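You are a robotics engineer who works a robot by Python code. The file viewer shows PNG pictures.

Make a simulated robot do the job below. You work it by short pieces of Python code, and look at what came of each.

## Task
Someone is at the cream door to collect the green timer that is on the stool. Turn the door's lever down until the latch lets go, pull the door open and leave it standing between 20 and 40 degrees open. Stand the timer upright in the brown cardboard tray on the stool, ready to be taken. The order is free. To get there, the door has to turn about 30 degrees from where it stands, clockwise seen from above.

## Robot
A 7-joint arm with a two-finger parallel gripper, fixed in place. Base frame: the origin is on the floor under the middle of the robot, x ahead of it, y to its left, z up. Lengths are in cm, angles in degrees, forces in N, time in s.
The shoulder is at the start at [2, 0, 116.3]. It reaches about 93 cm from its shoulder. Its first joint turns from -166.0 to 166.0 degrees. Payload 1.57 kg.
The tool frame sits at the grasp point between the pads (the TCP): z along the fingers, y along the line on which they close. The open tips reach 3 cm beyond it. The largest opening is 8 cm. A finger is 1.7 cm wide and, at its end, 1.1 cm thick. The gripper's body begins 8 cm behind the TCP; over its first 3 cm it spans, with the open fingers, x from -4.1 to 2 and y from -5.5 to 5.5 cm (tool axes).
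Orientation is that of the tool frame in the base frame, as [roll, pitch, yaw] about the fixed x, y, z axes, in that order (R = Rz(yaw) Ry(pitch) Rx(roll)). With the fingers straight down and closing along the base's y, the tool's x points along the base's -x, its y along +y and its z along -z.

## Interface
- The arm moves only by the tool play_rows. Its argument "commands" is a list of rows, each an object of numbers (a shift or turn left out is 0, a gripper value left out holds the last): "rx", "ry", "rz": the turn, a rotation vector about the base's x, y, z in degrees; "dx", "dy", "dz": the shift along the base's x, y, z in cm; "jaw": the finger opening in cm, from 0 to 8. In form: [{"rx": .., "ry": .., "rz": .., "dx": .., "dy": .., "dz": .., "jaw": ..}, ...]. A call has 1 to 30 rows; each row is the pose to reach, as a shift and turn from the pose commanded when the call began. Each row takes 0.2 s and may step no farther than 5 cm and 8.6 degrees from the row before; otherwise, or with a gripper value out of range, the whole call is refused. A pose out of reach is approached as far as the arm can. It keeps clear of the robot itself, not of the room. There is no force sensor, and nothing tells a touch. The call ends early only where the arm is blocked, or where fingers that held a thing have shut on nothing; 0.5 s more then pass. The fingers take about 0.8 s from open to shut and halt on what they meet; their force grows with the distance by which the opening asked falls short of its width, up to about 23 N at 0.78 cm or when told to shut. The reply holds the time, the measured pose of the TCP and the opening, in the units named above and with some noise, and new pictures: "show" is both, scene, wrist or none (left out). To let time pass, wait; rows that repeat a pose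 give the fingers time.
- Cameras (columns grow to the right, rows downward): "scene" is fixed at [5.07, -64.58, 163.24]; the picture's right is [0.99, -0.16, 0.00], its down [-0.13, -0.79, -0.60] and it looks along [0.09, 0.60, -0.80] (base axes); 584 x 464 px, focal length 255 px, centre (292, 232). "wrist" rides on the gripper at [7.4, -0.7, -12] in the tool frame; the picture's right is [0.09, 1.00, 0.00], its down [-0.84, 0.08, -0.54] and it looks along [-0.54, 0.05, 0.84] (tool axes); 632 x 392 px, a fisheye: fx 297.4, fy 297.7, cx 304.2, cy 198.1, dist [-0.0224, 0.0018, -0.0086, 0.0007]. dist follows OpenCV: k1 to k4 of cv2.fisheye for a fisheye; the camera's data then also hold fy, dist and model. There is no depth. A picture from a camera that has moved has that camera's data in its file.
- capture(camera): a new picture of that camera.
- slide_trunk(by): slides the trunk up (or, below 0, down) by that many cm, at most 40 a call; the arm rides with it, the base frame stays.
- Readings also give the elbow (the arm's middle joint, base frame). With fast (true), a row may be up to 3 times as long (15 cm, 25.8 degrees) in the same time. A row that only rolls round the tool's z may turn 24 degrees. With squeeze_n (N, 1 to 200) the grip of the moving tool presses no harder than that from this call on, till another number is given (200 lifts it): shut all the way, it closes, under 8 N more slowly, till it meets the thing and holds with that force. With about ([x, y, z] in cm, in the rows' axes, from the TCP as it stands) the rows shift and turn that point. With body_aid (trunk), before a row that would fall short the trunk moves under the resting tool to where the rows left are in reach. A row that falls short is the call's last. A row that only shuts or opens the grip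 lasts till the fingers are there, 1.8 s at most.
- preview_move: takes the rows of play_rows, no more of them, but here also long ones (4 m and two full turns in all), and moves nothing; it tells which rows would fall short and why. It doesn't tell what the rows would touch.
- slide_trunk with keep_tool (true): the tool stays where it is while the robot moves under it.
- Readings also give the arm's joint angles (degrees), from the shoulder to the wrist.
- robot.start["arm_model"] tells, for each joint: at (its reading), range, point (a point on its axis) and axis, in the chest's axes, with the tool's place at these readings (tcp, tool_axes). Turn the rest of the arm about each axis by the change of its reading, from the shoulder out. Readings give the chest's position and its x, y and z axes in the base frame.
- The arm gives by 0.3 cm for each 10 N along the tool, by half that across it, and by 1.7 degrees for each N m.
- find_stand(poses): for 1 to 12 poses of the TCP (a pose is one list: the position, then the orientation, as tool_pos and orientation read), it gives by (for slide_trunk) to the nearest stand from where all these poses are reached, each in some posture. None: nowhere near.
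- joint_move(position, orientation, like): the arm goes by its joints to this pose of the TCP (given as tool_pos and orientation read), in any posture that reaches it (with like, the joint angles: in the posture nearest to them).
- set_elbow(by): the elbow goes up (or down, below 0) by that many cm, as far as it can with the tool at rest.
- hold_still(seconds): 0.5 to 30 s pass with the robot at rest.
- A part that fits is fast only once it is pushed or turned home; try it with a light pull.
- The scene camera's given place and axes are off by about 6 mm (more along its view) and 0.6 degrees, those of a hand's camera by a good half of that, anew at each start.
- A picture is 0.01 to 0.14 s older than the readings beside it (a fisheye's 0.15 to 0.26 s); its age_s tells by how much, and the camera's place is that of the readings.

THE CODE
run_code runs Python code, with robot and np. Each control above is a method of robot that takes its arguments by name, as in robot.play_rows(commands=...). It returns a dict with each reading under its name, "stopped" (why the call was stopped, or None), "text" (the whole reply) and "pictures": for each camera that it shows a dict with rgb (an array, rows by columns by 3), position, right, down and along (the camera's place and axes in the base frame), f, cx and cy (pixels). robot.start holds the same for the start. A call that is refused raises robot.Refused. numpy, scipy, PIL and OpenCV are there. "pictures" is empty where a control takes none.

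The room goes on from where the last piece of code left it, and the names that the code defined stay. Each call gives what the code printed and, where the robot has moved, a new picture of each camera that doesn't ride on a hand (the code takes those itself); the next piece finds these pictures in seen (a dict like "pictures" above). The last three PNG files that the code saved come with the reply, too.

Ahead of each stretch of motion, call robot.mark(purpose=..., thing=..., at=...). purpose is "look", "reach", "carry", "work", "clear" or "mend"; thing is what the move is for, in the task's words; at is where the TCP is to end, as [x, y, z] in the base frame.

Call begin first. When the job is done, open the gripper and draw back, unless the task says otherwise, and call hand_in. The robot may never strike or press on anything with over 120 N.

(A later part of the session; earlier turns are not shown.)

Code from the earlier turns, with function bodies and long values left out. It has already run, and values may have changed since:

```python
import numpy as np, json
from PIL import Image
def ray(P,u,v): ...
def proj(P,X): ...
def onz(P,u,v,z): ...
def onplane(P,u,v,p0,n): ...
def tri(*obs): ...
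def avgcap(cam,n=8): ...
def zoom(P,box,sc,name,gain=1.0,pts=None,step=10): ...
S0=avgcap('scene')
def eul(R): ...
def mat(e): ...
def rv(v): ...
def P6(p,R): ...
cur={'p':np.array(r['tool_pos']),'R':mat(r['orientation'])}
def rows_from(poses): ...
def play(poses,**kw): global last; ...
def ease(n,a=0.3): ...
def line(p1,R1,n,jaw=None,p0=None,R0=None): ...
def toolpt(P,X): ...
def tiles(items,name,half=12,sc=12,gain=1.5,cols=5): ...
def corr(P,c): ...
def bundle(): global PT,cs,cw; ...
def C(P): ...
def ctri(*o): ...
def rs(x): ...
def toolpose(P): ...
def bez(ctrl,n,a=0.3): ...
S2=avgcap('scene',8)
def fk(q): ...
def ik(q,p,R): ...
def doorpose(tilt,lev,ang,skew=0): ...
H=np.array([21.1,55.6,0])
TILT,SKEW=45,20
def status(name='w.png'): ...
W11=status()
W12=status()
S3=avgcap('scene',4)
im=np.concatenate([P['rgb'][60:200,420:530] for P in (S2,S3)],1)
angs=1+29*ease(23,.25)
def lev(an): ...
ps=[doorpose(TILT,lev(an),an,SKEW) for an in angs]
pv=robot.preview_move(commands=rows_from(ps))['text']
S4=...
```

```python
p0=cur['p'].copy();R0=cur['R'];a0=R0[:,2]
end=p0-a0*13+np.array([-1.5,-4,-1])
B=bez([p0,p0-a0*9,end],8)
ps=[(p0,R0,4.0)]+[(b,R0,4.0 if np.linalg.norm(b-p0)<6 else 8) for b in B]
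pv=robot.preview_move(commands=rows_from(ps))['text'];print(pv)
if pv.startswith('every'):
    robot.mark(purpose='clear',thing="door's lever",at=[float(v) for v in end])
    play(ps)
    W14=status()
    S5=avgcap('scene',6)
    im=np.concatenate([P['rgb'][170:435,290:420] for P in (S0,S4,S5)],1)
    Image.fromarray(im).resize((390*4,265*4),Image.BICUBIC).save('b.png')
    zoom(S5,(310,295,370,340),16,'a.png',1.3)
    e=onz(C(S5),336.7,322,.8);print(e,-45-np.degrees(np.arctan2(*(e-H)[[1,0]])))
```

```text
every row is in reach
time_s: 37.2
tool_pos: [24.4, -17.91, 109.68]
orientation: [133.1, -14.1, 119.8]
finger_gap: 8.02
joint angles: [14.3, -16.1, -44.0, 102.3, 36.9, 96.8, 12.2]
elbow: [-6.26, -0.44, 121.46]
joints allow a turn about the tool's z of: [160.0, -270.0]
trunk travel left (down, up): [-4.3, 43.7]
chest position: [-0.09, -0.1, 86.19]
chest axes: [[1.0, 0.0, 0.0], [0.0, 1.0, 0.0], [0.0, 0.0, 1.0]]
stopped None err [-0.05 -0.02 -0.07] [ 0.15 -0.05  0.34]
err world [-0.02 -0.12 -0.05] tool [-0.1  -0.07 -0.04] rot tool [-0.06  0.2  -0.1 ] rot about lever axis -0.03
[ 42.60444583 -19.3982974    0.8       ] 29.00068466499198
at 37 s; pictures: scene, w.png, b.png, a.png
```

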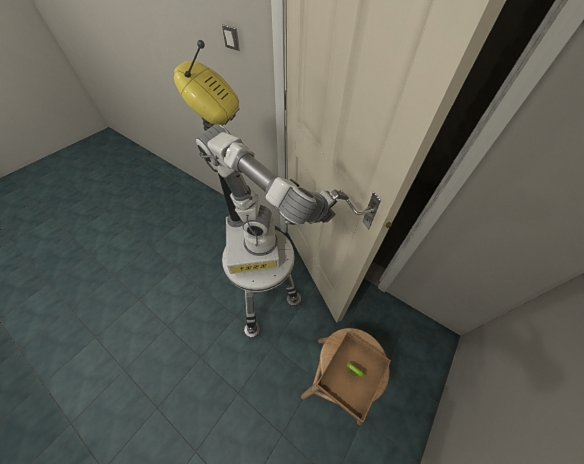

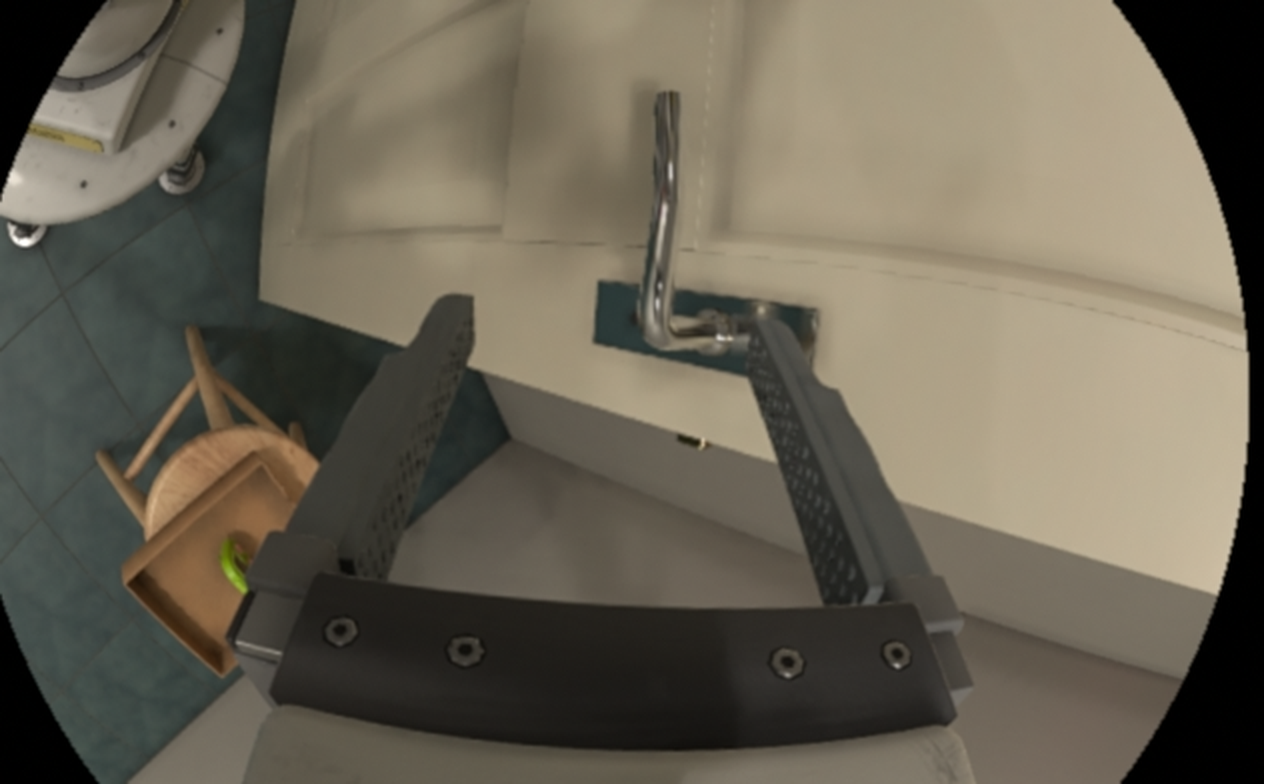

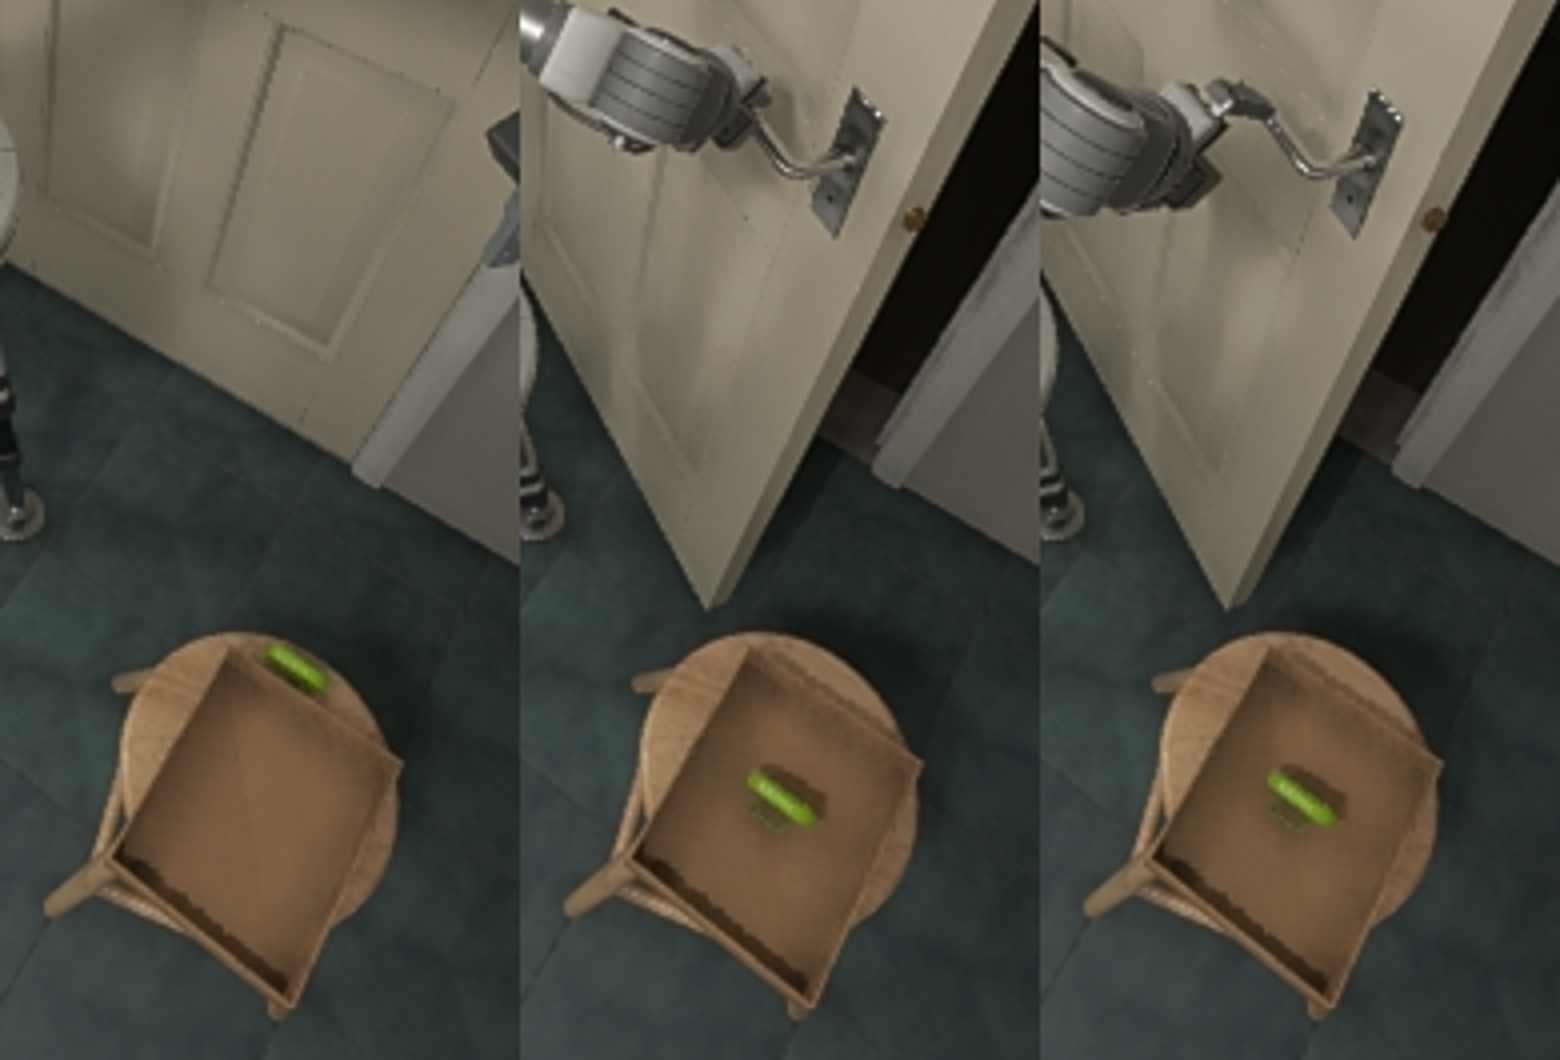

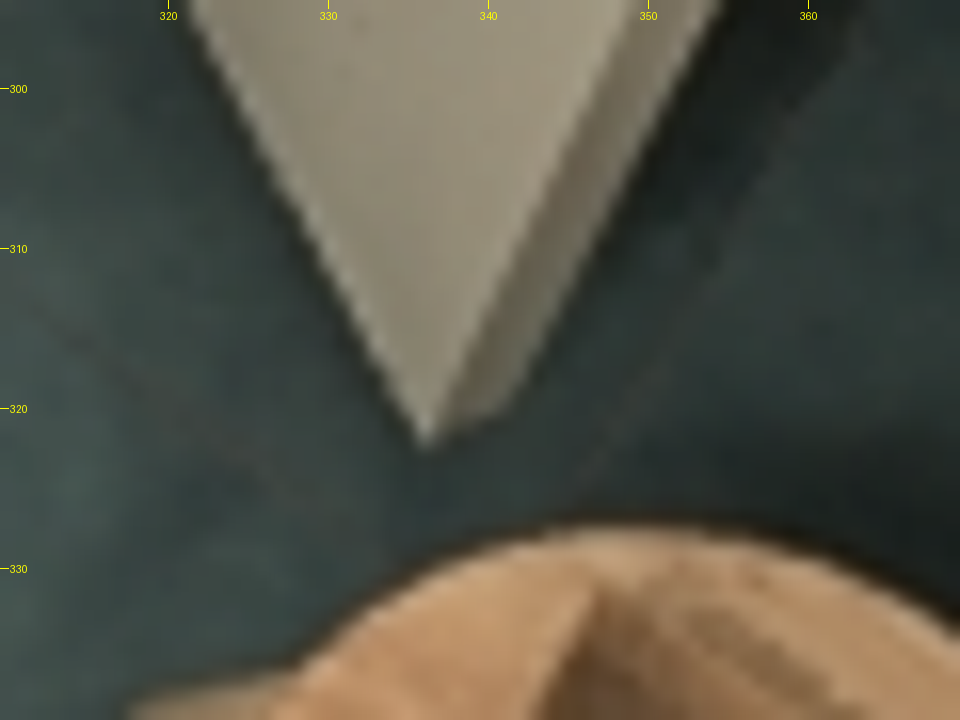

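Request:
hand_in()

```text
Handed in.
```

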